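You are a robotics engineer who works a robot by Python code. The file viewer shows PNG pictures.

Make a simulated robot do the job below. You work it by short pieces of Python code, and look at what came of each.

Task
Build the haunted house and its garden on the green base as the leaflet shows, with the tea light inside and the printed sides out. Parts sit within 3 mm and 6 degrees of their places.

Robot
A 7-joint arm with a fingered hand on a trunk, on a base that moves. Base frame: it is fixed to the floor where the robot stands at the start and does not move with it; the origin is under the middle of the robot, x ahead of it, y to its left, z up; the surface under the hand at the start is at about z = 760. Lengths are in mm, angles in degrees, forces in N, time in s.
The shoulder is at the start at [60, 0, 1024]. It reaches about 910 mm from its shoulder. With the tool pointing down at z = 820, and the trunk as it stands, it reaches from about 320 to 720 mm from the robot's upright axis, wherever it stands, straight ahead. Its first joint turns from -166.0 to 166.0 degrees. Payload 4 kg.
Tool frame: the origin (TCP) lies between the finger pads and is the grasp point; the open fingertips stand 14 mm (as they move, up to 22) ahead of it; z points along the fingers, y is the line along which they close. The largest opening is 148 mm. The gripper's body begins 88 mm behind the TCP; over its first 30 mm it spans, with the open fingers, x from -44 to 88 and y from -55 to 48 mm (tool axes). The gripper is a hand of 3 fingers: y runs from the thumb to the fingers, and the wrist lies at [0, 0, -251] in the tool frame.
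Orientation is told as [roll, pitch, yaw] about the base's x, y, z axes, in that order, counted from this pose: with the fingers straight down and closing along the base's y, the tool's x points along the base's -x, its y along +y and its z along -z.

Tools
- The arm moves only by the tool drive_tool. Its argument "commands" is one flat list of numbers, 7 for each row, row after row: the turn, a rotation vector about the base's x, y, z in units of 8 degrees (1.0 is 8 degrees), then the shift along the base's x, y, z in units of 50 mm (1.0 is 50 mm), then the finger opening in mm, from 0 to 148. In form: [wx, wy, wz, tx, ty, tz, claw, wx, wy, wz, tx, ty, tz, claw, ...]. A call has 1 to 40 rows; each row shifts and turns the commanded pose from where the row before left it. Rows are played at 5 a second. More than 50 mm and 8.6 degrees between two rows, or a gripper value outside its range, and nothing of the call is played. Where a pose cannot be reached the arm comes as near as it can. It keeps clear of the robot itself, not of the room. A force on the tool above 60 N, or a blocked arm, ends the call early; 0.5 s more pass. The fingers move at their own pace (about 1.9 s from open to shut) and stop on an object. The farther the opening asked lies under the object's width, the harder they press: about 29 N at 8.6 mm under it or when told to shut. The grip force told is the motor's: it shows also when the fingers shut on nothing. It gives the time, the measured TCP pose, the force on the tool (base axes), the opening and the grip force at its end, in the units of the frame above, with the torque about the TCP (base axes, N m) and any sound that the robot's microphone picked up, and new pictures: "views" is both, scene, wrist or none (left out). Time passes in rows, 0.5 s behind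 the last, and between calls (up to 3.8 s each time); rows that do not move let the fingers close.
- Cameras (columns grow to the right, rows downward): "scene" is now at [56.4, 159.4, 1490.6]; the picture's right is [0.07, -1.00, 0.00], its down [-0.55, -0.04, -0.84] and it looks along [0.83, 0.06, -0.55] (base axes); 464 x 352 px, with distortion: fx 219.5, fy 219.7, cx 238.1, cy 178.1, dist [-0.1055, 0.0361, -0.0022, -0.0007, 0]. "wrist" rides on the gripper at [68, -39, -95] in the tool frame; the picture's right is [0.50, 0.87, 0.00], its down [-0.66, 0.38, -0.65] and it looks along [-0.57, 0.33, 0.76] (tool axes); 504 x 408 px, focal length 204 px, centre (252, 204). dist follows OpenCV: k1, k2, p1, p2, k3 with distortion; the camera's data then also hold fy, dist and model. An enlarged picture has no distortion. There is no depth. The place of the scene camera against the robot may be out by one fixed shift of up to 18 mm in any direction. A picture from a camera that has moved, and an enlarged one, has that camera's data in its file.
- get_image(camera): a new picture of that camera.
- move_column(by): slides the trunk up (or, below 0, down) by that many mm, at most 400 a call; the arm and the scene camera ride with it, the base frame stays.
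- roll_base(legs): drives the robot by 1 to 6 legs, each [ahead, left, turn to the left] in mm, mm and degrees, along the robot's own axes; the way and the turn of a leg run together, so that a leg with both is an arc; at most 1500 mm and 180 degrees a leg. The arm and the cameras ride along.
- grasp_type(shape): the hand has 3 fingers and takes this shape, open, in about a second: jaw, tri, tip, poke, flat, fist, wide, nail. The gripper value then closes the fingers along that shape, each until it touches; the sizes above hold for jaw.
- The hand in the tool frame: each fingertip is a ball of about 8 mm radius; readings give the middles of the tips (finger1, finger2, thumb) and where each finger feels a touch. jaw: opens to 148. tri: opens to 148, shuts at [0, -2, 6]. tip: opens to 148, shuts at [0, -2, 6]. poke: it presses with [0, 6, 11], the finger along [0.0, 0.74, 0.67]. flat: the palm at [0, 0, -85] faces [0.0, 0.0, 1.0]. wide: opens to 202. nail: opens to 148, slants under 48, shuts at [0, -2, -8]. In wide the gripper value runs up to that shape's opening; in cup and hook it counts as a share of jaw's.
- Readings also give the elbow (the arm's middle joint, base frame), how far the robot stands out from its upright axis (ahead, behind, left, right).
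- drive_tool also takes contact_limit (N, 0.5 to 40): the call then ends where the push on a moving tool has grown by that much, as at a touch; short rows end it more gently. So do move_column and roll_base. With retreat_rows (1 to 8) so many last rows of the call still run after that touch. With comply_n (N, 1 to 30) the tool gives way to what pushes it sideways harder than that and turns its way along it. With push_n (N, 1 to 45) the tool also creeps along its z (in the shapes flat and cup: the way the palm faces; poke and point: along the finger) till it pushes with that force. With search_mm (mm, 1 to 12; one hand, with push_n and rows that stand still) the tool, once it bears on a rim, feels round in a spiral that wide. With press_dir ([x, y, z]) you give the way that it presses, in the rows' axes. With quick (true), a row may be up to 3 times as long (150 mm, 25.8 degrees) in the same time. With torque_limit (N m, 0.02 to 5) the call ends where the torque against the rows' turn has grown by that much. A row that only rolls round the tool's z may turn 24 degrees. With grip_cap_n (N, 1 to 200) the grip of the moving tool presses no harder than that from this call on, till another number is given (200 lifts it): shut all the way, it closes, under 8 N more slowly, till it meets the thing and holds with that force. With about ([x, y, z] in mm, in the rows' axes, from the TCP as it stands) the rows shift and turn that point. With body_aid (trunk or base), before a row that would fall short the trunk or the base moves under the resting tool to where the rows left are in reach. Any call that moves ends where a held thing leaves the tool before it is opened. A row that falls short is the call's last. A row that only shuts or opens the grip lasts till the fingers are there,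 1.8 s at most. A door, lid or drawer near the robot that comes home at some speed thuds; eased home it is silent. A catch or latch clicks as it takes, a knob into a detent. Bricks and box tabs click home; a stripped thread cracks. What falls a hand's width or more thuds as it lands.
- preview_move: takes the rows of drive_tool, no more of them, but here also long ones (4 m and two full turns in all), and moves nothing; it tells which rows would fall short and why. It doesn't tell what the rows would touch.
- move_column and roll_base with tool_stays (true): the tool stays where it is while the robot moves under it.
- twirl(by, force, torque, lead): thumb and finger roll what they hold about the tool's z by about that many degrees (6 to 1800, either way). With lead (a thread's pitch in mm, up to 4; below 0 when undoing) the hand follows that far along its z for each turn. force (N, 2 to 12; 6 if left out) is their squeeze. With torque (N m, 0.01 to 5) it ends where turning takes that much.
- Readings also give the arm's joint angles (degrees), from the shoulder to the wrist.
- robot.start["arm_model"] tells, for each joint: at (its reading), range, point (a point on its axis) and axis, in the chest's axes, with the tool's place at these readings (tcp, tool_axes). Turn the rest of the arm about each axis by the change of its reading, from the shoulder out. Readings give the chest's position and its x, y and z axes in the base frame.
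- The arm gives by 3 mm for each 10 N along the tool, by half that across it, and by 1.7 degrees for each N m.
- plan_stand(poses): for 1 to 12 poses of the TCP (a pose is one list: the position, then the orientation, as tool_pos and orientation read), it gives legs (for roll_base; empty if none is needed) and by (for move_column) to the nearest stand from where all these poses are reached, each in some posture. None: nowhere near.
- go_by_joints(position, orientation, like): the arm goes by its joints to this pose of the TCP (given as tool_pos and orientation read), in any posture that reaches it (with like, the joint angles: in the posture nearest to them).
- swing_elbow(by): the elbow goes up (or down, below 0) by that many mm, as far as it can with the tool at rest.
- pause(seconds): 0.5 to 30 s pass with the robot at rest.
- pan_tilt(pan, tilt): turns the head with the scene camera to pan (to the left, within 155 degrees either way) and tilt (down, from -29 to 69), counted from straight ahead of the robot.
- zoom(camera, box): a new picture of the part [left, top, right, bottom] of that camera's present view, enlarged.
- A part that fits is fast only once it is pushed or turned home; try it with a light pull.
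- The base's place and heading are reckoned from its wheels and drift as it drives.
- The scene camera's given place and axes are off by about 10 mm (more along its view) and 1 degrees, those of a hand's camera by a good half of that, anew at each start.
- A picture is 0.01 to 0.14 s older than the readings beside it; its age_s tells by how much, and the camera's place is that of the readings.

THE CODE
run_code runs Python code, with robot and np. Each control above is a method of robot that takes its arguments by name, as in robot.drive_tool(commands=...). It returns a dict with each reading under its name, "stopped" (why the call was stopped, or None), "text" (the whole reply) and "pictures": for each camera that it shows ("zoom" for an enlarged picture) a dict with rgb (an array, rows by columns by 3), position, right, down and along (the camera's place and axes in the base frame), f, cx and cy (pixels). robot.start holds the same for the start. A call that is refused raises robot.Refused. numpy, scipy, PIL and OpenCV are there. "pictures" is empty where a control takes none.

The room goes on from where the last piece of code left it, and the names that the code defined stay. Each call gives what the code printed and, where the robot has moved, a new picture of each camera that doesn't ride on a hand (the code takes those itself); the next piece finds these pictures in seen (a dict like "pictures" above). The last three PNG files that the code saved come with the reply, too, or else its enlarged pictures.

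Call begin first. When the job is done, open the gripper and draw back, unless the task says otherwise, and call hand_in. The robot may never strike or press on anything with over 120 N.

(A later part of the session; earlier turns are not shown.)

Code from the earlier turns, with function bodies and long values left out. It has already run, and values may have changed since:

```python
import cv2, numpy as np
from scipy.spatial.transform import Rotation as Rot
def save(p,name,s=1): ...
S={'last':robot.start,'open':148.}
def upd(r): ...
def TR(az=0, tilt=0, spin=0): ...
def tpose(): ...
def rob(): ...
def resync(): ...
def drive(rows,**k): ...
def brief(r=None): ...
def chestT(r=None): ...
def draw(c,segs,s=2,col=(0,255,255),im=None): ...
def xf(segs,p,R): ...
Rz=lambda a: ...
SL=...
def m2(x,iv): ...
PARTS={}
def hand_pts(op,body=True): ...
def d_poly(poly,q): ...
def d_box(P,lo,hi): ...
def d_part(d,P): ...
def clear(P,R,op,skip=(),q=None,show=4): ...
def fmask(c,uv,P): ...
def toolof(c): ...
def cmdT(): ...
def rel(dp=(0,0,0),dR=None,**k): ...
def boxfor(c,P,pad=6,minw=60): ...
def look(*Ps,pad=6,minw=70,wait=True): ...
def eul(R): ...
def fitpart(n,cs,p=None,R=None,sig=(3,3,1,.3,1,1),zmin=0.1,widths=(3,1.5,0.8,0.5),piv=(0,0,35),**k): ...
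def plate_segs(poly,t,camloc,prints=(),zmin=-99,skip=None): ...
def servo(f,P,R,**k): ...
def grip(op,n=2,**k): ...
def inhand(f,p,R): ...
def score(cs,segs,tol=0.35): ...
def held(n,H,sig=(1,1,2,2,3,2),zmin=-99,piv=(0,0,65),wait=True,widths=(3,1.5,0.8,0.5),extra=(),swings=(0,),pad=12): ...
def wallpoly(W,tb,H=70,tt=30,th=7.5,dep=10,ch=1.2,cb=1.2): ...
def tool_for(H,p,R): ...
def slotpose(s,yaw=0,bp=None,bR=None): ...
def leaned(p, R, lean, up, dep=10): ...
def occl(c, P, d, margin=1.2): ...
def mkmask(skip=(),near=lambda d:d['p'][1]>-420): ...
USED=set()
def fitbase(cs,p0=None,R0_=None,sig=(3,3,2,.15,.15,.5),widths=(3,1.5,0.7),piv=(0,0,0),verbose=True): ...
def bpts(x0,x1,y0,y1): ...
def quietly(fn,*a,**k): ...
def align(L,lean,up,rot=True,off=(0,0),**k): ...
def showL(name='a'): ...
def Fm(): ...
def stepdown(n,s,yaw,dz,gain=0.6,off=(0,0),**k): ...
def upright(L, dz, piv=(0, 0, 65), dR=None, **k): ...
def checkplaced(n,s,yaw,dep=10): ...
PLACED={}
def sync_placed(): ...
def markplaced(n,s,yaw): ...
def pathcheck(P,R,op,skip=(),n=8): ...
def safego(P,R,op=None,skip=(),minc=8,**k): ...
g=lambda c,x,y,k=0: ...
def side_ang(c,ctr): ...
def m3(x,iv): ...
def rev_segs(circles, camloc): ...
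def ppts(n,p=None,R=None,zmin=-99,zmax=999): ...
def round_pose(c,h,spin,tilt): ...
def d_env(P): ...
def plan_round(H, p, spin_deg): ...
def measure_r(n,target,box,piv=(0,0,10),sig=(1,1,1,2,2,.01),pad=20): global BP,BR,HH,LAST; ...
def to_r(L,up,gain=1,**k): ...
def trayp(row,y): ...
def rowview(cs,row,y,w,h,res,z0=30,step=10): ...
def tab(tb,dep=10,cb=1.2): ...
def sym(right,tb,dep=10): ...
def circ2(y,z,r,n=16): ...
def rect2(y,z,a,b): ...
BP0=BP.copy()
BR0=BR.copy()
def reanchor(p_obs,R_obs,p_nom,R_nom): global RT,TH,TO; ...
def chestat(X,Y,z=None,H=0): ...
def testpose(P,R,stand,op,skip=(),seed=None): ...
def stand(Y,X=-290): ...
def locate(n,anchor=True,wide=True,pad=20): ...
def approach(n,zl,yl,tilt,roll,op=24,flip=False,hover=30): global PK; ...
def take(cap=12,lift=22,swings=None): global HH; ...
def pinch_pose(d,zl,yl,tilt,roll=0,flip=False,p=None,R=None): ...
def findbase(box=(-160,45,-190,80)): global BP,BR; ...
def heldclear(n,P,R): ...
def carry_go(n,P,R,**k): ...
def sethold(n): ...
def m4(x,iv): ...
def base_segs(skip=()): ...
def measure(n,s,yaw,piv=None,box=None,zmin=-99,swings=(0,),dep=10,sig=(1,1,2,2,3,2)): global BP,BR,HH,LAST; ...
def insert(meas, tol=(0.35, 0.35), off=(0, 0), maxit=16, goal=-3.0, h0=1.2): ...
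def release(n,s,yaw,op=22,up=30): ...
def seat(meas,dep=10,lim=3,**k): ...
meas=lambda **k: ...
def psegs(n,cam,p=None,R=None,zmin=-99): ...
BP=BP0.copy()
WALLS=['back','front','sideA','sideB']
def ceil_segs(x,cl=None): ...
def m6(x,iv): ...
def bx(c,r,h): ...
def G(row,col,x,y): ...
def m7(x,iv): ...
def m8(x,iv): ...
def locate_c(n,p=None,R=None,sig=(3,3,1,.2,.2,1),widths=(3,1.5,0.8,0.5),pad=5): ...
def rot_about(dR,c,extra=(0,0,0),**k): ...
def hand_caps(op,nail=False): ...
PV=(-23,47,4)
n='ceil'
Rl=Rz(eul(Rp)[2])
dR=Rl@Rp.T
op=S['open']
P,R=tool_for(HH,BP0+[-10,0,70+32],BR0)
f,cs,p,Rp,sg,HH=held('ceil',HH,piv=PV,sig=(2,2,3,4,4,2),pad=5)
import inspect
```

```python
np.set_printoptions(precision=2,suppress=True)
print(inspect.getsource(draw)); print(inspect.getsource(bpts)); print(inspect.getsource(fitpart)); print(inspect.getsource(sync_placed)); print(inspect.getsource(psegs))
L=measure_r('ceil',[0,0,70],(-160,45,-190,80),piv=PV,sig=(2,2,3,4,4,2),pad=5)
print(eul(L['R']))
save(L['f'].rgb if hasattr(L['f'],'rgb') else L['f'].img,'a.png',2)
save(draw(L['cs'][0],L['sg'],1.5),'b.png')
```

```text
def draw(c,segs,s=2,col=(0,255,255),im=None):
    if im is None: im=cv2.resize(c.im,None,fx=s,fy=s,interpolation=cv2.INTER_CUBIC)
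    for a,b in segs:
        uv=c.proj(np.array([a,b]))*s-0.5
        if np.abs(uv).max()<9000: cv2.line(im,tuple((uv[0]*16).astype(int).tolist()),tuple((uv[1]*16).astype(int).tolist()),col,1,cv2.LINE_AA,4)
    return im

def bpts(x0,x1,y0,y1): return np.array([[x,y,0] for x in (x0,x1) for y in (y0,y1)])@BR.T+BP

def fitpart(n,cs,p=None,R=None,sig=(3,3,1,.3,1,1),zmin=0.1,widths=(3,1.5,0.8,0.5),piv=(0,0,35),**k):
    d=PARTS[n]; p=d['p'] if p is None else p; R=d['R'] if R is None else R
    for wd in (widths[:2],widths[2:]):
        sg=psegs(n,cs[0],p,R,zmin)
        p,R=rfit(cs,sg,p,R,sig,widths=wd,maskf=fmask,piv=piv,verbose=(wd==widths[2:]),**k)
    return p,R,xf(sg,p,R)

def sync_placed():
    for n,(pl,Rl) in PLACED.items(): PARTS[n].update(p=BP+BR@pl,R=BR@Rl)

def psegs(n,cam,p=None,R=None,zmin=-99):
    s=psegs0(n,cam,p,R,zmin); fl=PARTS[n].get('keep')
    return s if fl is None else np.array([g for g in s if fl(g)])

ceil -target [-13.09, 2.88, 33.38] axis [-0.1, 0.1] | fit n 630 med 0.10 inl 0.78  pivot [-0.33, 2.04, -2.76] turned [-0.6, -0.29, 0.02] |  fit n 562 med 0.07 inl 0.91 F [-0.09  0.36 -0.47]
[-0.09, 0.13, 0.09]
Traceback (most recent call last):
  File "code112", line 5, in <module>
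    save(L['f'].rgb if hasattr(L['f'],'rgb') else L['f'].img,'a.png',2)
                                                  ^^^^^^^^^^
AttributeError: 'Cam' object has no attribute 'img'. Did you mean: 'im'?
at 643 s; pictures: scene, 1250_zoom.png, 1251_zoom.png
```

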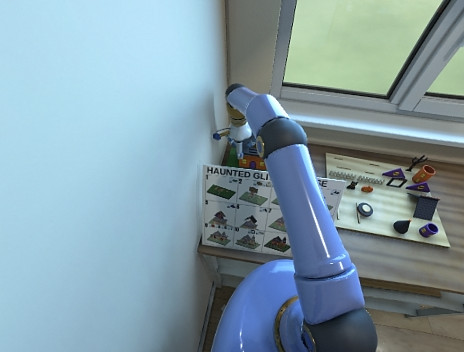

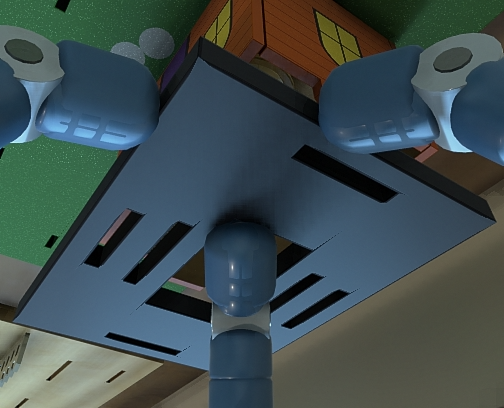

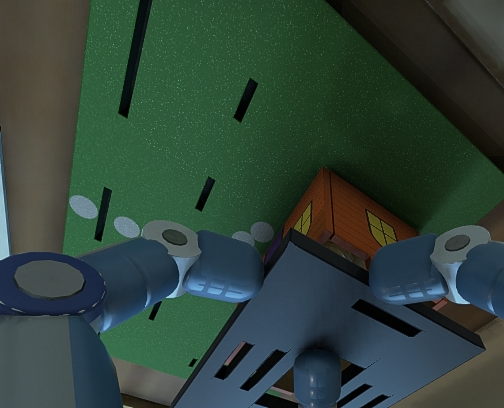

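```python
to_r(L,33)
to_r(dict(e=np.array([0,0,33.])),16)
L=measure_r('ceil',[0,0,70],(-160,45,-190,80),piv=PV,sig=(2,2,3,4,4,2),pad=5)
print(eul(L['R']), eul(L['bR']))
save(draw(L['cs'][0],L['sg'],1.8),'b.png')
save(draw(L['cs'][1],xf(base_segs(USED),L['bp'],L['bR']),1.8),'c.png')
```

```text
ceil -target [2.55, -0.37, 16.02] axis [-0.1, 0.1] | fit n 634 med 0.11 inl 0.79  pivot [-0.43, 2.15, -2.65] turned [0.02, -0.04, 0.22] |  fit n 518 med 0.07 inl 0.92 F [-0.3   0.05 -1.04]
[-0.16, -0.03, 0.36] [-0.02, 0.06, 0.02]
at 647 s; pictures: scene, b.png.png, c.png.png
```

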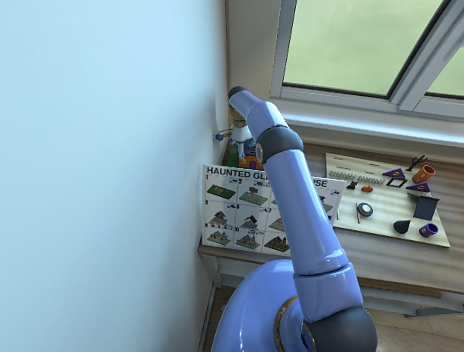

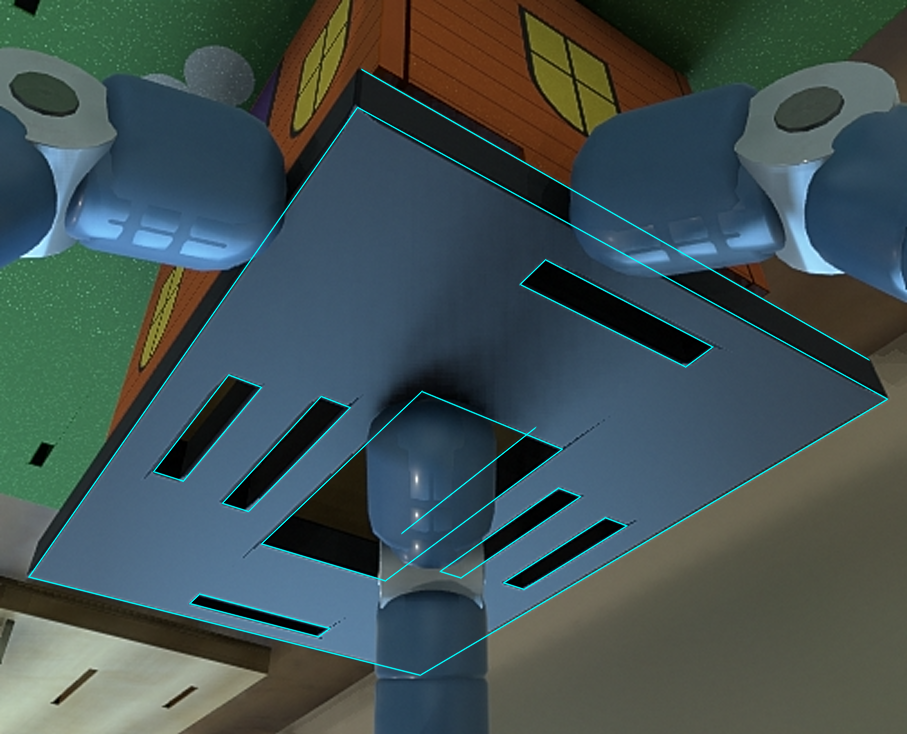

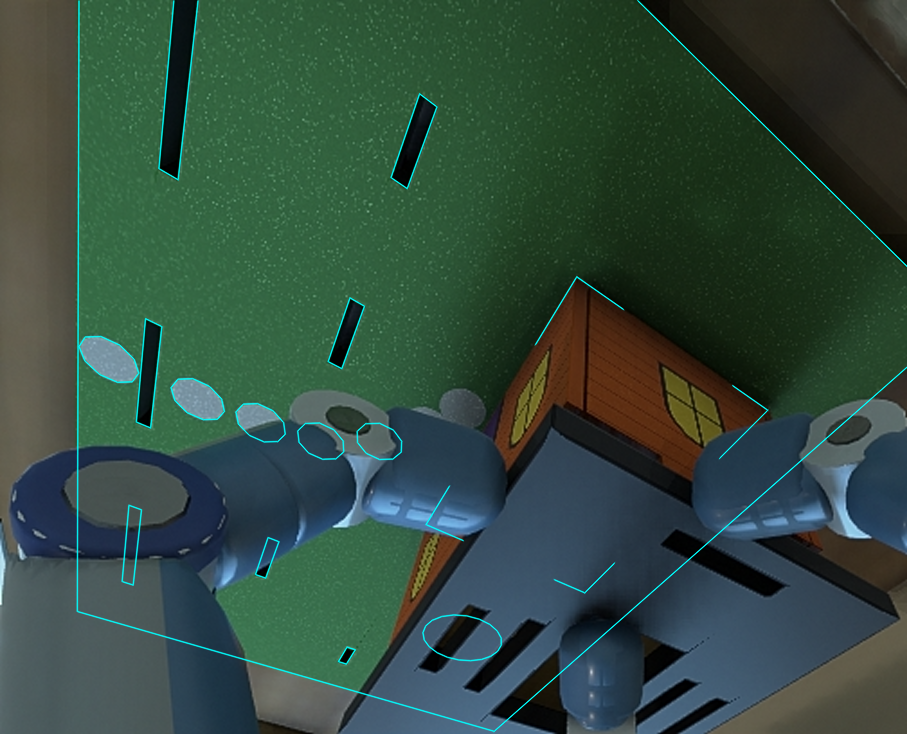

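```python
def mc():
    L=measure_r('ceil',[0.1,0.1,70],(-160,45,-190,80),piv=PV,sig=(2,2,3,4,4,2),pad=5)
    L['rv']=Rot.from_matrix(L['bR'].T@L['R']).as_rotvec(degrees=True); print('   rot err',L['rv']); return L
def fixc(L,up,rot=True,**k):
    e=L['e']; k.setdefault('step',3); k.setdefault('quiet',True)
    dR=Rot.from_rotvec(-L['rv'],degrees=True).as_matrix() if rot else np.eye(3)
    return rot_about(dR,L['p'],extra=np.array([-e[0],-e[1],up-e[2]]),**k)
L=mc(); fixc(L,11); L=mc()
for i in range(4):
    if np.abs(L['e'][:2]).max()<0.3 and abs(L['rv'][2])<0.2: break
    fixc(L,10.5,rot=abs(L['rv'][2])>0.2); L=mc()
```

```text
ceil -target [2.47, -0.56, 16.0] axis [-0.1, 0.2] | fit n 630 med 0.11 inl 0.80  pivot [-0.48, 2.2, -2.59] turned [-0.02, 0.0, -0.08] |  fit n 514 med 0.06 inl 0.94 F [ 0.09 -0.01 -0.88]
   rot err [-0.16 -0.09  0.27]
ceil -target [-0.94, 0.69, 11.07] axis [-0.1, 0.0] | fit n 636 med 0.10 inl 0.76  pivot [-0.42, 1.96, -2.74] turned [0.13, -0.05, 0.11] |  fit n 523 med 0.07 inl 0.92 F [ 0.4   0.04 -0.66]
   rot err [-0.04 -0.14  0.38]
ceil -target [-0.35, -0.55, 11.34] axis [-0.2, -0.1] | fit n 637 med 0.10 inl 0.76  pivot [-0.53, 2.13, -2.68] turned [0.12, -0.08, -0.56] |  fit n 492 med 0.07 inl 0.92 F [-0.19  0.05 -0.48]
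   rot err [ 0.12 -0.17 -0.69]
ceil -target [0.12, 0.75, 9.67] axis [-0.1, -0.2] | fit n 633 med 0.10 inl 0.75  pivot [-0.58, 2.24, -2.61] turned [0.07, -0.02, -0.12] |  fit n 492 med 0.08 inl 0.92 F [ 0.03 -0.26 -0.66]
   rot err [ 0.23 -0.13 -0.32]
ceil -target [0.01, -0.02, 10.85] axis [0.4, -0.1] | fit n 634 med 0.11 inl 0.74  pivot [-0.57, 2.1, -2.67] turned [-0.04, 0.08, 0.28] |  fit n 514 med 0.07 inl 0.90 F [ 0.21 -0.03 -0.42]
   rot err [0.13 0.44 0.46]
ceil -target [0.31, 0.08, 9.97] axis [-0.0, 0.3] | fit n 632 med 0.10 inl 0.77  pivot [-0.45, 1.99, -2.71] turned [-0.05, 0.09, 0.21] |  fit n 493 med 0.07 inl 0.92 F [-0.1   0.28 -0.47]
   rot err [-0.29 -0.02  0.17]
at 653 s; pictures: scene, 1283_zoom.png, 1287_zoom.png, 1288_zoom.png
```

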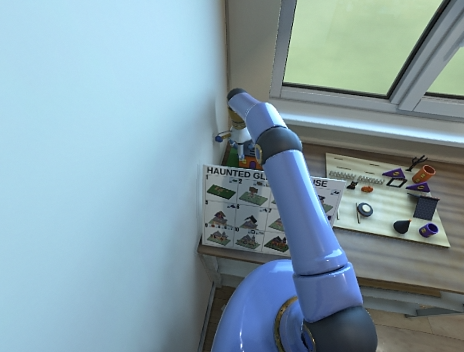

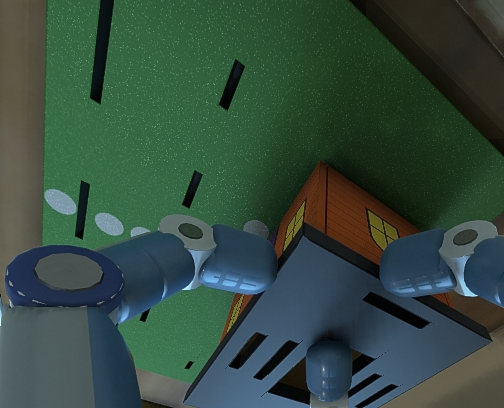

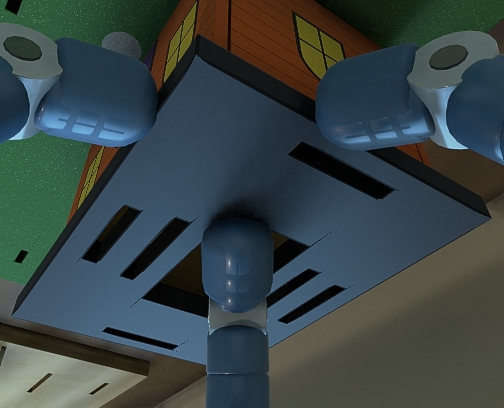

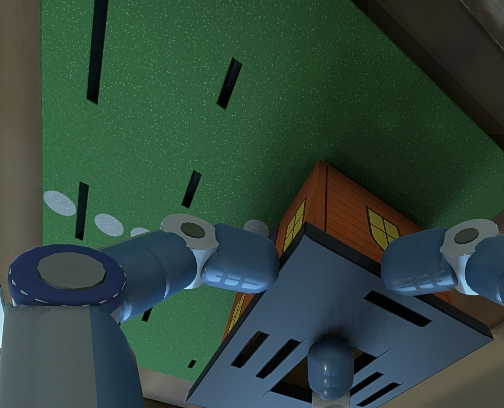

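```python
r=rel([-0.15,0,-4],step=1,contact_limit=2); L=mc()
```

```text
t 654.1 T-pos [ 370.8  -118.94  857.2 ] F [-0.6   0.11 -0.8 ] Tq [0.01, 0.04, -0.03] open 42.6 grip 6.6 stop None {'touch': [[18.4, 15.0, -2.8], [-22.2, 15.0, -0.8], [-0.3, -23.0, -7.2]]}
ceil -target [0.71, 0.3, 6.88] axis [-0.1, 0.3] | fit n 631 med 0.10 inl 0.73  pivot [-0.5, 1.98, -2.65] turned [0.02, -0.05, 0.04] |  fit n 498 med 0.07 inl 0.94 F [ 0.08 -0.39 -0.6 ]
   rot err [-0.27 -0.07  0.21]
at 655 s; pictures: scene, 1293_zoom.png, 1294_zoom.png
```

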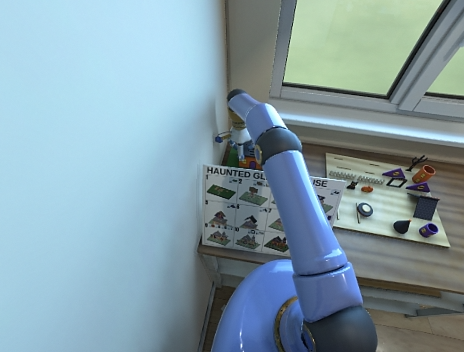

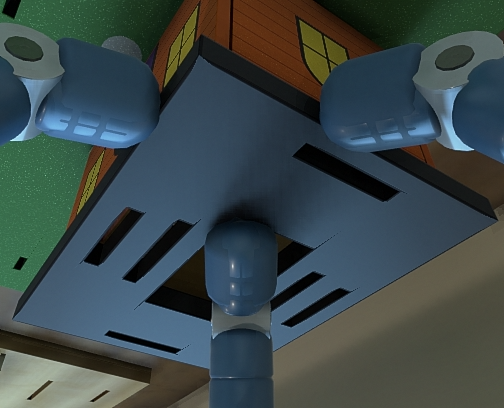

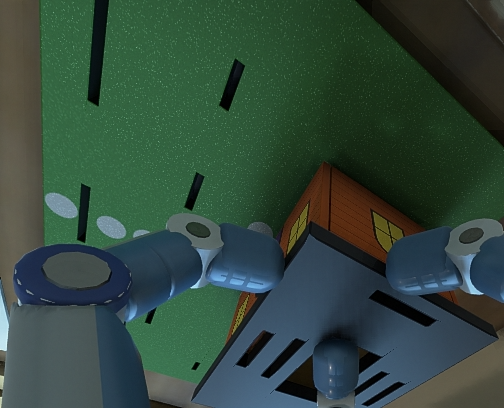

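```python
r=rel([-0.4,-0.1,-3],step=1,contact_limit=2); L=mc()
```

```text
t 655.9 T-pos [ 369.01 -118.61  854.6 ] F [0.16 0.15 0.2 ] Tq [-0.01, -0.01, 0.0] open 42.6 grip 6.3 stop None {'touch': [[19.0, 15.1, -2.9], [-20.9, 15.0, -0.9], [0.2, -22.8, -7.3]]}
ceil -target [0.03, -0.6, 3.61] axis [-0.0, -0.0] | fit n 621 med 0.11 inl 0.76  pivot [-0.44, 2.11, -2.95] turned [0.28, 0.05, -0.2] |  fit n 495 med 0.07 inl 0.91 F [ 0.15 -0.14 -0.08]
   rot err [ 0.   -0.01  0.01]
at 656 s; pictures: scene, 1299_zoom.png, 1300_zoom.png
```

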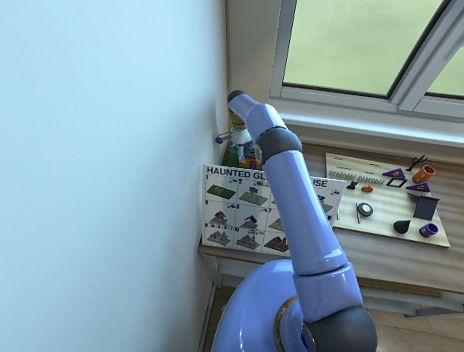

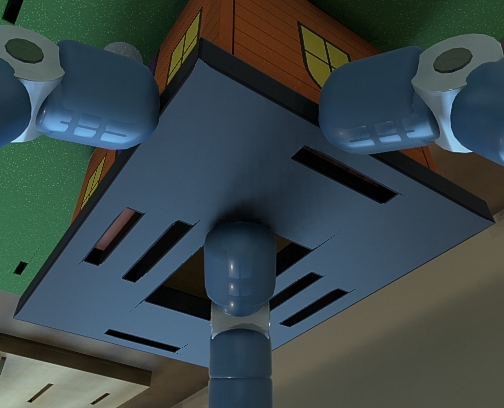

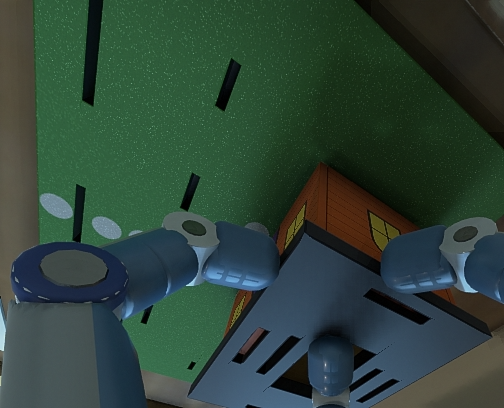

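```python
r=rel([0,0.3,-4.2],step=1,contact_limit=2.5); L=mc()
```

```text
t 657.8 T-pos [ 368.87 -118.98  851.2 ] F [ 0.37 -0.45  0.7 ] Tq [-0.01, -0.02, 0.0] open 43.0 grip 5.7 stop None {'touch': [[17.6, 15.8, -3.2], [-21.6, 14.4, -0.6], [-0.1, -23.5, -7.2]]}
ceil -target [-0.17, -0.27, -0.44] axis [0.1, 0.1] | fit n 622 med 0.13 inl 0.64  pivot [-0.47, 2.35, -3.04] turned [-0.04, 0.07, 0.04] |  fit n 457 med 0.06 inl 0.92 F [ 0.26 -0.26  0.59]
   rot err [-0.1   0.08  0.1 ]
at 658 s; pictures: scene, 1305_zoom.png, 1306_zoom.png
```

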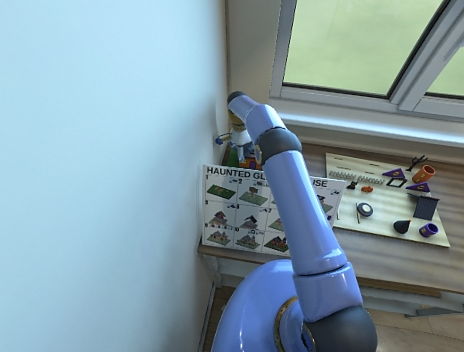

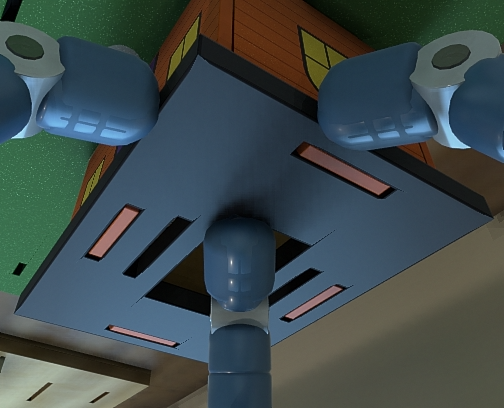

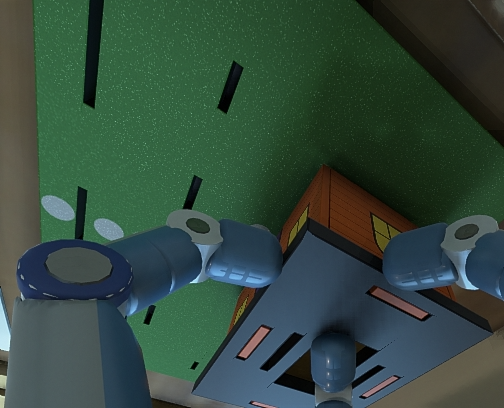

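```python
r=grip(51,3)
f,cs=look(ppts('ceil'),pad=5); save(cs[0].im,'a',1.5)
```

```text
t 659.5 T-pos [ 368.78 -118.95  851.  ] F [-0.8   0.72 -0.8 ] Tq [-0.01, -0.02, -0.04] open 51.3 grip 0.0 stop None {}
at 660 s; pictures: scene, a.png
```

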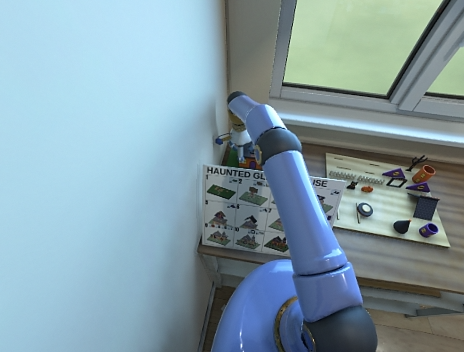

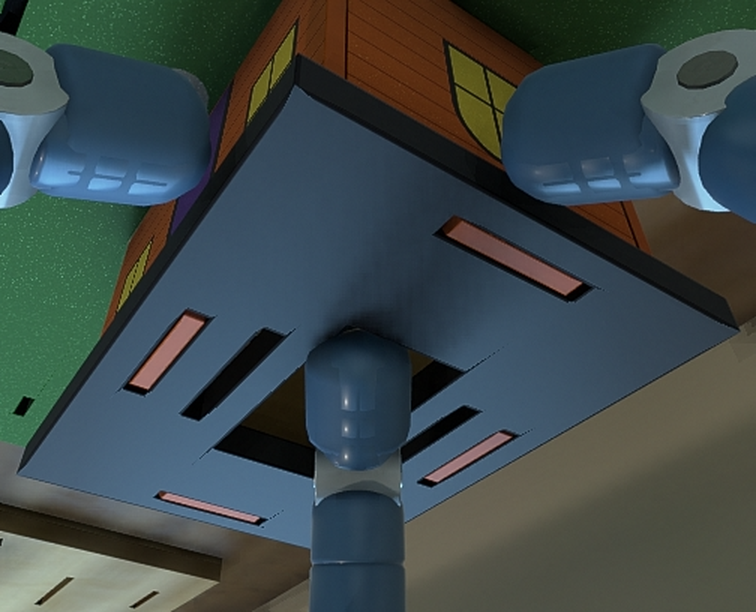

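```python
r=rel([0,0,14],step=2,contact_limit=3)
r=rel([-15,0,55],step=12)
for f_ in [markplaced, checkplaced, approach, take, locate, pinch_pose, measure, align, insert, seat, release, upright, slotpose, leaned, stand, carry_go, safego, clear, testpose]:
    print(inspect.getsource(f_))
```

```text
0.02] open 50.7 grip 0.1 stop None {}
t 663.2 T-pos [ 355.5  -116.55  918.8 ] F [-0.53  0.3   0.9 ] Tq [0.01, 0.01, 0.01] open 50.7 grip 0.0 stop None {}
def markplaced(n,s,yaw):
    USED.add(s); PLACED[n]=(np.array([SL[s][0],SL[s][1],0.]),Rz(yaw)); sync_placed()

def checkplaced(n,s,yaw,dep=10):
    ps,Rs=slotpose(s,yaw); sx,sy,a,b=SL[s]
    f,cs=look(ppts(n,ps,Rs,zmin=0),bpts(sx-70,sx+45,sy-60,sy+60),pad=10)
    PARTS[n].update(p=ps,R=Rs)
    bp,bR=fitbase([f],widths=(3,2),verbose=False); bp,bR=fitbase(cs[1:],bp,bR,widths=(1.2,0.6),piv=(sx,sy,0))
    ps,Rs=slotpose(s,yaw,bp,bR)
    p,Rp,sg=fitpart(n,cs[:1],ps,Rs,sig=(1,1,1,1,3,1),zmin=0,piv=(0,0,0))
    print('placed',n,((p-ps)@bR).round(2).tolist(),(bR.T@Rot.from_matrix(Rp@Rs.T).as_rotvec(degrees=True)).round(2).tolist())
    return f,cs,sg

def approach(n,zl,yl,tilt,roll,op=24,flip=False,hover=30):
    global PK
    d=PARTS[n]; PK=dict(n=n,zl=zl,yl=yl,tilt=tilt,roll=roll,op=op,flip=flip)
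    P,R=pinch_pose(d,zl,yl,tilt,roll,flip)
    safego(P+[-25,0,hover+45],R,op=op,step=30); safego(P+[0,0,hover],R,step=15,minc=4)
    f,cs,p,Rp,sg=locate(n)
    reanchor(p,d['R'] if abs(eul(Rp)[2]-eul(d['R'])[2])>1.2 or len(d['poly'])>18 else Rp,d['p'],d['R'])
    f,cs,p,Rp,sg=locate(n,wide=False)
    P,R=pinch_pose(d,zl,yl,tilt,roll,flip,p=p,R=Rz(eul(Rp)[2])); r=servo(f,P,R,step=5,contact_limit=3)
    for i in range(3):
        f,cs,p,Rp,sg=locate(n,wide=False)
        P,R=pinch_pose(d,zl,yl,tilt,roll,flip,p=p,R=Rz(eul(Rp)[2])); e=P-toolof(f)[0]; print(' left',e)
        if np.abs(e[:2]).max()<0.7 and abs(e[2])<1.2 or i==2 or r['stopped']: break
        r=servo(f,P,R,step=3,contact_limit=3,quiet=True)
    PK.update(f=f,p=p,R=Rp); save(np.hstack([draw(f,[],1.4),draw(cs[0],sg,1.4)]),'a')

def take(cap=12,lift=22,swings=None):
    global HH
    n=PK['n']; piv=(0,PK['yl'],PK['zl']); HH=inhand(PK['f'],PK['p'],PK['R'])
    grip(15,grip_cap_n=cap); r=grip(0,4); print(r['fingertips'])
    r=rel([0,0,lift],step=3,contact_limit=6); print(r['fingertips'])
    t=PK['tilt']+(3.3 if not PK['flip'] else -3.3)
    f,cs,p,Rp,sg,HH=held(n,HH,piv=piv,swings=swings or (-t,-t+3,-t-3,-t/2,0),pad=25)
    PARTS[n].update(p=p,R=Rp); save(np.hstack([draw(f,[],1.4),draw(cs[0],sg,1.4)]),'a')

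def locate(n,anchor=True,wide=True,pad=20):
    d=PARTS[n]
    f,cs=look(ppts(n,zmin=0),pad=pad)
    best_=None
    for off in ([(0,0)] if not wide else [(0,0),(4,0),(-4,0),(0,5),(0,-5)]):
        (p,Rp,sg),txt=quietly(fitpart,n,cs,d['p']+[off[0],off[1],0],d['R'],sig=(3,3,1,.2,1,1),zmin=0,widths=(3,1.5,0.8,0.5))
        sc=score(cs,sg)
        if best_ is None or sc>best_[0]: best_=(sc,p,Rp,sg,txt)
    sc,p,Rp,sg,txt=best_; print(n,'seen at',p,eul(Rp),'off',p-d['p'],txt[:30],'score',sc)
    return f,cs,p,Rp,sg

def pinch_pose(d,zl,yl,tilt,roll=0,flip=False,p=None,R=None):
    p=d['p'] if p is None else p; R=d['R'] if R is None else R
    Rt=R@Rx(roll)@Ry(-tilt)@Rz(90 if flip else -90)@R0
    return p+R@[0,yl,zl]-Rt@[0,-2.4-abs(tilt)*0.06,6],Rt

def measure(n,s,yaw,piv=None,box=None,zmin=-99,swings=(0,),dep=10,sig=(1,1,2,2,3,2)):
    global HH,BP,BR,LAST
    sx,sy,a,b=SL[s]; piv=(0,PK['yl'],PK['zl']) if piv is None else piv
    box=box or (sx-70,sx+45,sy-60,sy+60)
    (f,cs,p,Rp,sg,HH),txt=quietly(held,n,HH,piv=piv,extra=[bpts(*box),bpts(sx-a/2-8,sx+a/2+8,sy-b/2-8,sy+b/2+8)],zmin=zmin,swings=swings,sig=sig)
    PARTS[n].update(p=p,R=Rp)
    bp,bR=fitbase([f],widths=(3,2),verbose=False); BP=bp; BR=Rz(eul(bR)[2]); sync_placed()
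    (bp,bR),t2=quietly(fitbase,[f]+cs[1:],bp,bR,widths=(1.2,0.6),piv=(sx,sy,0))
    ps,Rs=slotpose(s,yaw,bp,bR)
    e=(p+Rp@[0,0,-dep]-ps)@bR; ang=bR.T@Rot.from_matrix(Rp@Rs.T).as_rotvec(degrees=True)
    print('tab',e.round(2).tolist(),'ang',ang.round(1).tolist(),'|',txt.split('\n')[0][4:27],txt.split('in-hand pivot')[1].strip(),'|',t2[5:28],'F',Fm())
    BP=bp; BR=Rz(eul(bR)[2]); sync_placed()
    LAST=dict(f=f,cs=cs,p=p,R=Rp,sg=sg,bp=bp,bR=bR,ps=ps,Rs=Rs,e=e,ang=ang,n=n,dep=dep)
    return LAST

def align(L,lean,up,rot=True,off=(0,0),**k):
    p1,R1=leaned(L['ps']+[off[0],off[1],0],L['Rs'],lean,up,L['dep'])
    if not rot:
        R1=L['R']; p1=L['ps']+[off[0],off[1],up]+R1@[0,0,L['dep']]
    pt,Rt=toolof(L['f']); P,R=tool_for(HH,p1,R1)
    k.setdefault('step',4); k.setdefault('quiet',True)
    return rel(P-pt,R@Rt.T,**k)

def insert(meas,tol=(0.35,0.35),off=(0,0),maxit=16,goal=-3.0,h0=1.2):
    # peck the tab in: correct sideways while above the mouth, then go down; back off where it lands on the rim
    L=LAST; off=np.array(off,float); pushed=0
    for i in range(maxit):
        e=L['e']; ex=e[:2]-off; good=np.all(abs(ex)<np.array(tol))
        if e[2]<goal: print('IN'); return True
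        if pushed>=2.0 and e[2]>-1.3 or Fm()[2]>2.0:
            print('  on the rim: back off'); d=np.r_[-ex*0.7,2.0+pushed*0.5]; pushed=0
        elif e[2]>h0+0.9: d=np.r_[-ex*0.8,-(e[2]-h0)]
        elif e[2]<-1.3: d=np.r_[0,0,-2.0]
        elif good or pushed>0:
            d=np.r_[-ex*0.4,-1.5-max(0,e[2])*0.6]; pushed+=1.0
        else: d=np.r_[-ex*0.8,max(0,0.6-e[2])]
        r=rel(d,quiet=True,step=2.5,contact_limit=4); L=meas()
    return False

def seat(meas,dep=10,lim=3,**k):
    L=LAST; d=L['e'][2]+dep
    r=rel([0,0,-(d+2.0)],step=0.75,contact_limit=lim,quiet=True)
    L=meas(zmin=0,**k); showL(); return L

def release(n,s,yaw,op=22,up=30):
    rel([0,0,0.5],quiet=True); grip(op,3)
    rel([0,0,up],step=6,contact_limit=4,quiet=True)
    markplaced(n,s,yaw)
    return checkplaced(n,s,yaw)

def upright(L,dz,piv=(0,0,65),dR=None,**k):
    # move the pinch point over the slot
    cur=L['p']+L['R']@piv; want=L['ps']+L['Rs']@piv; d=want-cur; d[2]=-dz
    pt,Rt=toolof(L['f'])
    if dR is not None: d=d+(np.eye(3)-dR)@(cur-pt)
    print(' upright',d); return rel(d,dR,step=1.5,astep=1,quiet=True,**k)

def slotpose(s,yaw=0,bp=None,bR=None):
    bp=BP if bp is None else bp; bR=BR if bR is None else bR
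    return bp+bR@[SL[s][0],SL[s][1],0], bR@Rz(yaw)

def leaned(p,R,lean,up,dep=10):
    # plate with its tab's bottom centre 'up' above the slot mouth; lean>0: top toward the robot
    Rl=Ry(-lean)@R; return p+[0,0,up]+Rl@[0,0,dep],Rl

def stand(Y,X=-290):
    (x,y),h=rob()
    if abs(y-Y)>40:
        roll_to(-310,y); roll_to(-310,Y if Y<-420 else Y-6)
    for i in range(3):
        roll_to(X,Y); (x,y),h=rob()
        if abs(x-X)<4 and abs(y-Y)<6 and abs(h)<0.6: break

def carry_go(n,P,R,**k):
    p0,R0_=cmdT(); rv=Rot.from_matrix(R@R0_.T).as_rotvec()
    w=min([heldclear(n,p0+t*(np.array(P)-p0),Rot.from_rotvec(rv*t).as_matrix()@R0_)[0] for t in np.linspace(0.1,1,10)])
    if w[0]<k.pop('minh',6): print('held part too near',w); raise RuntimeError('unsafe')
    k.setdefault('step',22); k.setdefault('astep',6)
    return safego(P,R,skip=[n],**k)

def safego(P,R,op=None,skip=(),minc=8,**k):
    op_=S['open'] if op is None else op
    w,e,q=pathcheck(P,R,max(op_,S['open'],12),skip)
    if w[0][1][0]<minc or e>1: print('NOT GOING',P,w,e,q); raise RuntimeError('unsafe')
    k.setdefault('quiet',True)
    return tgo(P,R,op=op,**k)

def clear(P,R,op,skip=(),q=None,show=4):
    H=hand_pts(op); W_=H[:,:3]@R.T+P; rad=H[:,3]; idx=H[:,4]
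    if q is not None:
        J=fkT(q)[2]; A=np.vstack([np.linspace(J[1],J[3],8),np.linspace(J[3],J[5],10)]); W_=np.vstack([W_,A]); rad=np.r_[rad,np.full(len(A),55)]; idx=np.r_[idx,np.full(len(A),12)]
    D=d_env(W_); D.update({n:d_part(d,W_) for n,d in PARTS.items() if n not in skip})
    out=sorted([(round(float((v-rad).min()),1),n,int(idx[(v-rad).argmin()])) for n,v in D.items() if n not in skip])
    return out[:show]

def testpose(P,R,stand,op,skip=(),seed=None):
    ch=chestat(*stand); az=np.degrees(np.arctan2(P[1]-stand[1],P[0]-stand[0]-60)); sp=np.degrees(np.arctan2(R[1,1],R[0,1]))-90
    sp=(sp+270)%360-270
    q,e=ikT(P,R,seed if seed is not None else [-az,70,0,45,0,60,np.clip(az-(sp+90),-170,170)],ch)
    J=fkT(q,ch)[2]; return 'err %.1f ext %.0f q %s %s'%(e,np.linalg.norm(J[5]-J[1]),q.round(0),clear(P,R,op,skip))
at 663 s; pictures: scene
```

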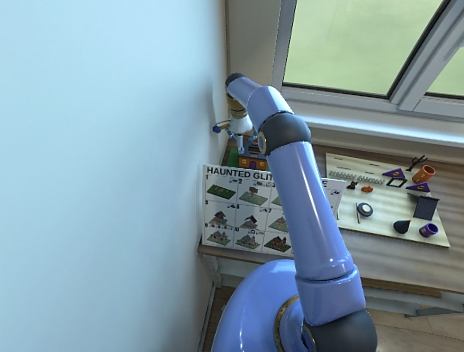

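```python
PLACED['ceil']=(np.array([0,0,70.]),np.eye(3)); sync_placed()
f,cs=look(ppts('ceil'),bpts(-160,45,-190,80),pad=8)
bp,bR=fitbase([f],widths=(4,2),verbose=False); bp,bR=fitbase(cs[1:],bp,bR,widths=(1.2,0.6))
p,Rp,sg=fitpart('ceil',cs[:1],bp+bR@[0,0,70],bR,sig=(2,2,2,1,1,1),zmin=-99,piv=(0,0,4))
print((p-bp)@bR, eul(bR.T@Rp))
save(draw(cs[0],sg,1.8),'a')
print(SL); print({k:{a:(b if not hasattr(b,'shape') or b.size<4 else '..') for a,b in v.items()} for k,v in PARTS.items() if k in('gab1','gab2','roof','ceil','tower','purple','cone','disk')})
print(PARTS['gab1']['poly'])
```

```text
fit n 745 med 0.06 inl 0.90 d [-0.01, -0.05, -0.05, -0.04, 0.05, -0.03] sd [0.02, 0.03, 0.06, 0.02, 0.03, 0.01]
 fit n 741 med 0.18 inl 0.62 d [-0.11, 0.15, 0.1, 0.03, -0.06, 0.02] sd [0.07, 0.1, 0.15, 0.09, 0.1, 0.05]
[-0.25  0.23 69.82] [0.48, 0.34, 0.19]
{'back': (38.1, 0, 4.45, 48.7), 'front': (-38.05, 0, 4.45, 64.7), 'left': (0, 58.08, 40.65, 4.48), 'right': (0, -58.08, 40.65, 4.48), 'tomb': (-92.1, 64.1, 4.45, 20.75), 'cat': (-92.1, 4.0, 4.45, 24.75), 'pump': (-92.1, -120.1, 4.45, 28.75), 'tree': (-40, -178.15, 4.45, 16.75), 'fenL': (-143.15, 50.05, 4.45, 56.8), 'gate': (-143.15, -48.05, 4.45, 44.8), 'fenR': (-143.15, -146.15, 4.45, 56.8)}
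{'disk': {'rev': [(-1, 0), (21, 0), (21, 8), (31, 8), (31, 16), (17, 16), (17, 24), (-1, 24)], 'p': array([ 221., -630.,  775.]), 'R': '..'}, 'gab1': {'poly': [(-18.0, 0), (-18.0, -6.3), (-16.8, -7.5), (16.8, -7.5), (18.0, -6.3), (18.0, 0), (50, 0), (50, 12), (0, 62), (-50, 12), (-50, 0)], 't': 4.0, 'p': array([ 430.16, -798.53,  775.1 ]), 'R': '..', 'prints': [(array([12.32, 26.  ]), array([11.38, 30.71])), (array([11.38, 30.71]), array([ 8.71, 34.71])), (array([ 8.71, 34.71]), array([ 4.71, 37.38])), (array([ 4.71, 37.38]), array([ 0.  , 38.32])), (array([ 0.  , 38.32]), array([-4.71, 37.38])), (array([-4.71, 37.38]), array([-8.71, 34.71])), (array([-8.71, 34.71]), array([-11.38,  30.71])), (array([-11.38,  30.71]), array([-12.32,  26.  ])), (array([-12.32,  26.  ]), array([-11.38,  21.29])), (array([-11.38,  21.29]), array([-8.71, 17.29])), (array([-8.71, 17.29]), array([-4.71, 14.62])), (array([-4.71, 14.62]), array([-0.  , 13.68])), (array([-0.  , 13.68]), array([ 4.71, 14.62])), (array([ 4.71, 14.62]), array([ 8.71, 17.29])), (array([ 8.71, 17.29]), array([11.38, 21.29])), (array([11.38, 21.29]), array([12.32, 26.  ]))]}, 'gab2': {'poly': [(-18.0, 0), (-18.0, -6.3), (-16.8, -7.5), (16.8, -7.5), (18.0, -6.3), (18.0, 0), (50, 0), (50, 12), (0, 62), (-50, 12), (-50, 0)], 't': 4.0, 'p': array([ 371.81, -891.6 ,  775.1 ]), 'R': '..', 'prints': [(array([12.32, 26.  ]), array([11.38, 30.71])), (array([11.38, 30.71]), array([ 8.71, 34.71])), (array([ 8.71, 34.71]), array([ 4.71, 37.38])), (array([ 4.71, 37.38]), array([ 0.  , 38.32])), (array([ 0.  , 38.32]), array([-4.71, 37.38])), (array([-4.71, 37.38]), array([-8.71, 34.71])), (array([-8.71, 34.71]), array([-11.38,  30.71])), (array([-11.38,  30.71]), array([-12.32,  26.  ])), (array([-12.32,  26.  ]), array([-11.38,  21.29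])), (array([-11.38,  21.29]), array([-8.71, 17.29])), (array([-8.71, 17.29]), array([-4.71, 14.62])), (array([-4.71, 14.62]), array([-0.  , 13.68])), (array([-0.  , 13.68]), array([ 4.71, 14.62])), (array([ 4.71, 14.62]), array([ 8.71, 17.29])), (array([ 8.71, 17.29]), array([11.38, 21.29])), (array([11.38, 21.29]), array([12.32, 26.  ]))]}, 'tower': {'rev': [(-1, 0), (25, 0), (25, 82), (-1, 82)], 'p': array([ 431.75, -918.04,  775.5 ]), 'R': '..'}, 'purple': {'rev': [(-1, 0), (20, 0), (20, 45), (-1, 45)], 'p': array([ 164. , -860.2,  775. ]), 'R': '..'}, 'cone': {'rev': [(-1, 0), (16.5, 0), (16.5, 8), (25, 8), (25, 18), (2, 66), (3.5, 69), (-1, 72)], 'p': array([ 167.1, -761.3,  775. ]), 'R': '..'}, 'ceil': {'box': ([-48, -67, 0], [48, 67, 8]), 'p': array([ 394.75, -165.66,  849.54]), 'R': '..', 'segf': <function <lambda> at 0x7f52960b7ce0>}, 'roof': {'prism': [(-61, 0), (61, 0), (3, 60), (3, 76), (-3, 76), (-3, 60)], 'len': 72, 'p': array([ 284. , -873.8,  775. ]), 'R': '..'}}
[(-18.0, 0), (-18.0, -6.3), (-16.8, -7.5), (16.8, -7.5), (18.0, -6.3), (18.0, 0), (50, 0), (50, 12), (0, 62), (-50, 12), (-50, 0)]
at 664 s; pictures: scene, a.png
```

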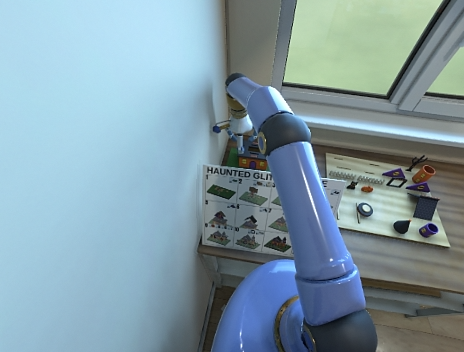

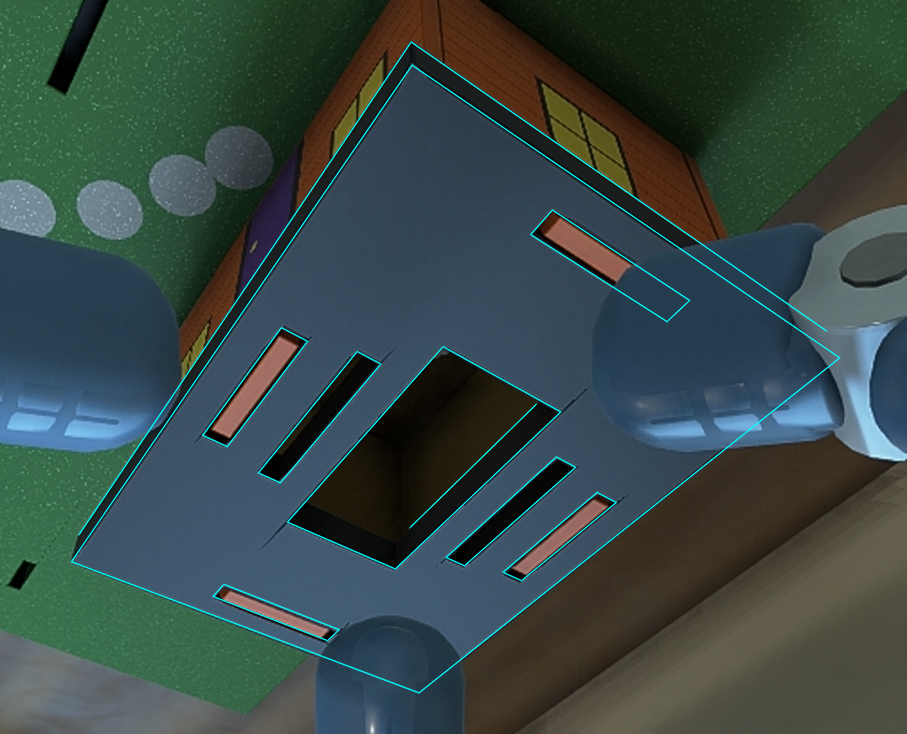

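```python
import linecache
ks=[k for k in linecache.cache if k.startswith('code')]
safego([330,-300,975],TR(0,3,-90),step=25)
r=upd(robot.grasp_type(shape='jaw')); S['open']=148; brief(r)
grip(24,6,grip_cap_n=12)
print(chestT()[0],rob(),S['last']['joint angles'])
for n in ('gab1','gab2'):
    d=PARTS[n]
    for tilt in (0,4,8,12):
        P,R=pinch_pose(d,43,0,tilt,0); print(n,tilt,testpose(P,R,(-290,d['p'][1]),24,skip=[n]))
```

```text
t 666.6 T-pos [ 328.78 -299.27  974.1 ] F [-0.4  -0.81  0.4 ] Tq [-0.0, 0.02, -0.02] open 140.3 grip 0.0 stop None {}
t 670.0 T-pos [ 328.81 -299.18  974.1 ] F [-0.14 -0.38  0.1 ] Tq [0.02, 0.05, 0.0] open 22.2 grip 0.1 stop None {}
[-287.87 -370.4  1101.4 ] (array([-287.38, -372.28]), np.float64(0.3323073441195987)) [-5.0, 39.5, 3.5, 77.4, -2.9, 60.1, 9.5]
gab1 0 err 0.1 ext 663 q [ 0. 83.  0. 19.  0. 78.  2.] [(4.2, 'gate', 1), (19.0, 'tree', 8), (34.1, 'tray', 0), (41.6, 'tower', 8)]
gab1 4 err 0.0 ext 645 q [-0. 73. -0. 40. -0. 63.  2.] [(1.6, 'gate', 1), (21.6, 'tree', 8), (32.9, 'tray', 0), (41.0, 'tower', 8)]
gab1 8 err 0.0 ext 628 q [-0. 68. -0. 51. -0. 54.  2.] [(-1.1, 'gate', 1), (24.4, 'tree', 8), (31.7, 'tray', 0), (40.6, 'tower', 8)]
gab1 12 err 0.0 ext 611 q [-0. 64. -0. 59. -0. 45.  2.] [(-4.4, 'gate', 1), (27.3, 'tree', 8), (30.6, 'tray', 0), (40.2, 'tower', 8)]
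gab2 0 err 0.0 ext 605 q [ 0. 62.  0. 61.  0. 56.  2.] [(2.5, 'tower', 7), (25.3, 'roof', 1), (34.1, 'tray', 0), (34.9, 'gate', 4)]
gab2 4 err 0.0 ext 587 q [-0. 59. -0. 68. -0. 48.  2.] [(4.7, 'tower', 7), (23.1, 'roof', 1), (32.9, 'tray', 0), (34.7, 'gate', 4)]
gab2 8 err 0.0 ext 570 q [-0. 56. -0. 74. -0. 41.  2.] [(6.6, 'tower', 7), (20.0, 'roof', 2), (31.7, 'tray', 0), (34.6, 'gate', 4)]
gab2 12 err 0.0 ext 552 q [-0. 54. -0. 80. -0. 34.  2.] [(7.8, 'tower', 7), (17.3, 'roof', 2), (30.6, 'tray', 0), (34.4, 'gate', 4)]
at 670 s; pictures: scene
```

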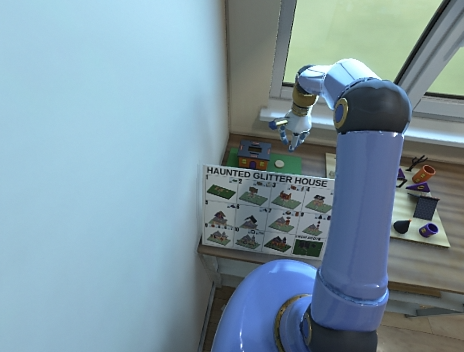

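```python
for n,opts in (('gab1',[(47,2,0,18),(47,3,0,18),(48,2,5,18),(48,2,-5,18),(48,0,0,18)]),('gab2',[(47,4,0,20),(47,8,0,20),(47,8,-6,20),(47,4,-8,20)])):
    d=PARTS[n]
    for zl,tilt,roll,op in opts:
        P,R=pinch_pose(d,zl,0,tilt,roll); print(n,zl,tilt,roll,op,testpose(P,R,(-288,d['p'][1]),op,skip=[n]))
SL['gabB']=(23.95,0,5.2,37.6); SL['gabF']=(-23.95,0,5.2,37.6)
for s,yaw in (('gabB',180),('gabF',0)):
    for roll in (0,-6,6):
        d=dict(p=BP0+[SL[s][0],0,78],R=Rz(yaw))
        P,R=pinch_pose(d,47,0,-3.3,roll); print(s,roll,P,testpose(P,R,(-287,-372),22,seed=[-17,75,0,35,0,60,-160] if yaw else None))
print(robot.start['arm_model'].keys(), S['last'].keys())
```

```text
gab1 47 2 0 18 err 0.0 ext 652 q [-0. 75. -0. 34. -0. 68.  2.] [(6.8, 'gate', 1), (22.1, 'tree', 8), (37.6, 'tray', 0), (43.0, 'tower', 8)]
gab1 47 3 0 18 err 0.0 ext 648 q [-0. 73. -0. 38. -0. 66.  2.] [(6.1, 'gate', 1), (22.7, 'tree', 8), (37.3, 'tray', 0), (42.9, 'tower', 8)]
gab1 48 2 5 18 err 0.0 ext 652 q [ 3. 75.  3. 35.  2. 68. -1.] [(7.7, 'gate', 1), (19.8, 'tree', 8), (38.2, 'tray', 6), (38.9, 'tower', 8)]
gab1 48 2 -5 18 err 0.0 ext 653 q [-3. 76. -3. 33. -3. 69.  5.] [(6.8, 'gate', 1), (25.4, 'tree', 8), (38.2, 'tray', 3), (47.9, 'tower', 8)]
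gab1 48 0 0 18 err 0.0 ext 661 q [ 0. 80.  0. 24.  0. 76.  2.] [(8.7, 'gate', 1), (20.9, 'tree', 8), (39.1, 'tray', 0), (43.4, 'tower', 8)]
gab2 47 4 0 20 err 0.0 ext 585 q [-0. 58. -0. 69. -0. 48.  2.] [(4.9, 'tower', 7), (25.5, 'roof', 2), (36.8, 'gate', 4), (37.0, 'tray', 0)]
gab2 47 8 0 20 err 0.0 ext 567 q [-0. 56. -0. 75. -0. 41.  2.] [(7.0, 'tower', 7), (22.0, 'roof', 2), (36.0, 'tray', 0), (36.8, 'gate', 4)]
gab2 47 8 -6 20 err 0.0 ext 569 q [-6. 56. -5. 75. -3. 42.  7.] [(6.2, 'tower', 7), (21.8, 'roof', 2), (33.2, 'gate', 4), (36.0, 'tray', 0)]
gab2 47 4 -8 20 err 0.0 ext 587 q [-7. 59. -6. 68. -4. 50.  8.] [(4.2, 'tower', 7), (25.2, 'roof', 2), (32.2, 'gate', 4), (36.7, 'tray', 3)]
gabB 0 [ 416.66 -166.5   910.99] err 0.4 ext 664 q [ -18.   78.   -0.   14.   -1.   85. -162.] [(38.9, 'ceil', 3), (41.1, 'back', 0), (53.3, 'sideA', 3), (54.3, 'sideB', 6)]
gabB -6 [ 416.66 -167.11  910.96] err 0.0 ext 657 q [ -15.   70.    3.   30.    2.   75. -164.] [(37.2, 'ceil', 3), (41.1, 'back', 0), (52.0, 'sideA', 3), (55.7, 'sideB', 6)]
gabB 6 [ 416.66 -165.89  910.96] err 6.2 ext 664 q [ -21.   79.   -3.   13.   -3.   86. -160.] [(37.2, 'ceil', 6), (41.1, 'back', 0), (53.1, 'sideB', 6), (54.6, 'sideA', 3)]
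gabF 0 [ 374.64 -166.5   910.99] err 0.0 ext 652 q [-18.  68.   1.  34.   1.  81.  18.] [(38.9, 'ceil', 3), (41.1, 'front', 0), (53.3, 'sideA', 6), (54.3, 'sideB', 3)]
gabF -6 [ 374.64 -165.89  910.96] err 0.0 ext 661 q [-21.  73.  -2.  24.  -2.  88.  21.] [(37.2, 'ceil', 3), (41.0, 'front', 0), (49.3, 'wall', 11), (53.2, 'sideB', 3)]
gabF 6 [ 374.64 -167.11  910.96] err 0.0 ext 644 q [-15.  65.   4.  41.   4.  76.  15.] [(37.2, 'ceil', 6), (41.0, 'front', 0), (52.0, 'sideA', 6), (55.7, 'sideB', 3)]
dict_keys(['at', 'range', 'point', 'axis', 'slides', 'tcp', 'tool_axes']) dict_keys(['stopped', 'text', 't', 'tool_pos', 'orientation', 'force', 'mean force', 'torque', 'opening', 'finger_force', 'shape', 'fingertips', 'joint angles', 'elbow', "joints allow a turn about the tool's z of", 'trunk travel left (down, up)', 'robot x, y, heading', 'stands out', 'chest position', 'chest axes', 'head pan, tilt', 'pictures'])
at 670 s; pictures: none, as the robot has not moved
```

```python
safego([330,-400,975],TR(0,5,-90))
stand(-885); resync()
approach('gab2',47,0,8,-8,op=20,hover=35)
```

```text
robot (array([-308.82, -370.63]), np.float64(0.032307344119587356)) stop None [657.0, 343.0, 338.0, 321.0] tool [ 307.33 -402.58  977.3 ]
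robot (array([-310.58, -900.92]), np.float64(-0.6676926558804013)) stop None [658.0, 343.0, 339.0, 275.0] tool [ 304.96 -939.47  977.3 ]
robot (array([-294.14, -883.61]), np.float64(-0.06769265588040696)) stop None [658.0, 328.0, 338.0, 270.0] tool [ 325.12 -915.75  976.9 ]
robot (array([-284.43, -882.36]), np.float64(-0.06769265588040696)) stop None [658.0, 324.0, 338.0, 269.0] tool [ 328.47 -914.73  976.8 ]
robot (array([-289.22, -884.98]), np.float64(0.032307344119587356)) stop None [658.0, 329.0, 338.0, 268.0] tool [ 324.28 -916.61  974.8 ]
gab2 seen at [ 369.54 -893.92  775.11] [0.12, 0.07, -2.11] off [-2.28 -2.32  0.01]  fit n 211 med 0.04 inl 0.98 d score 210
reanchor [-2.28 -2.32] -0.13 robot (array([-286.99, -884.26]), np.float64(0.1626703905028677))
gab2 seen at [ 371.82 -891.63  775.16] [0.01, 0.03, -2.01] off [ 0.01 -0.03  0.06]  fit n 211 med 0.03 inl 0.98 d score 210
 servo [ -2.96  -2.8  -35.96] [-0.11, 0.1, -0.35]
t 683.7 T-pos [ 373.7  -893.07  828.2 ] F [-0.28  0.1  -1.  ] Tq [0.01, -0.04, -0.01] open 19.7 grip 0.2 stop None {}
gab2 seen at [ 371.92 -892.74  776.73] [-0.04, 0.22, -2.07] off [ 0.11 -1.14  1.63]  fit n 204 med 0.04 inl 0.98 d score 199
 left [-0.48  0.49  0.9 ]
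at 684 s; pictures: scene, a.png
```

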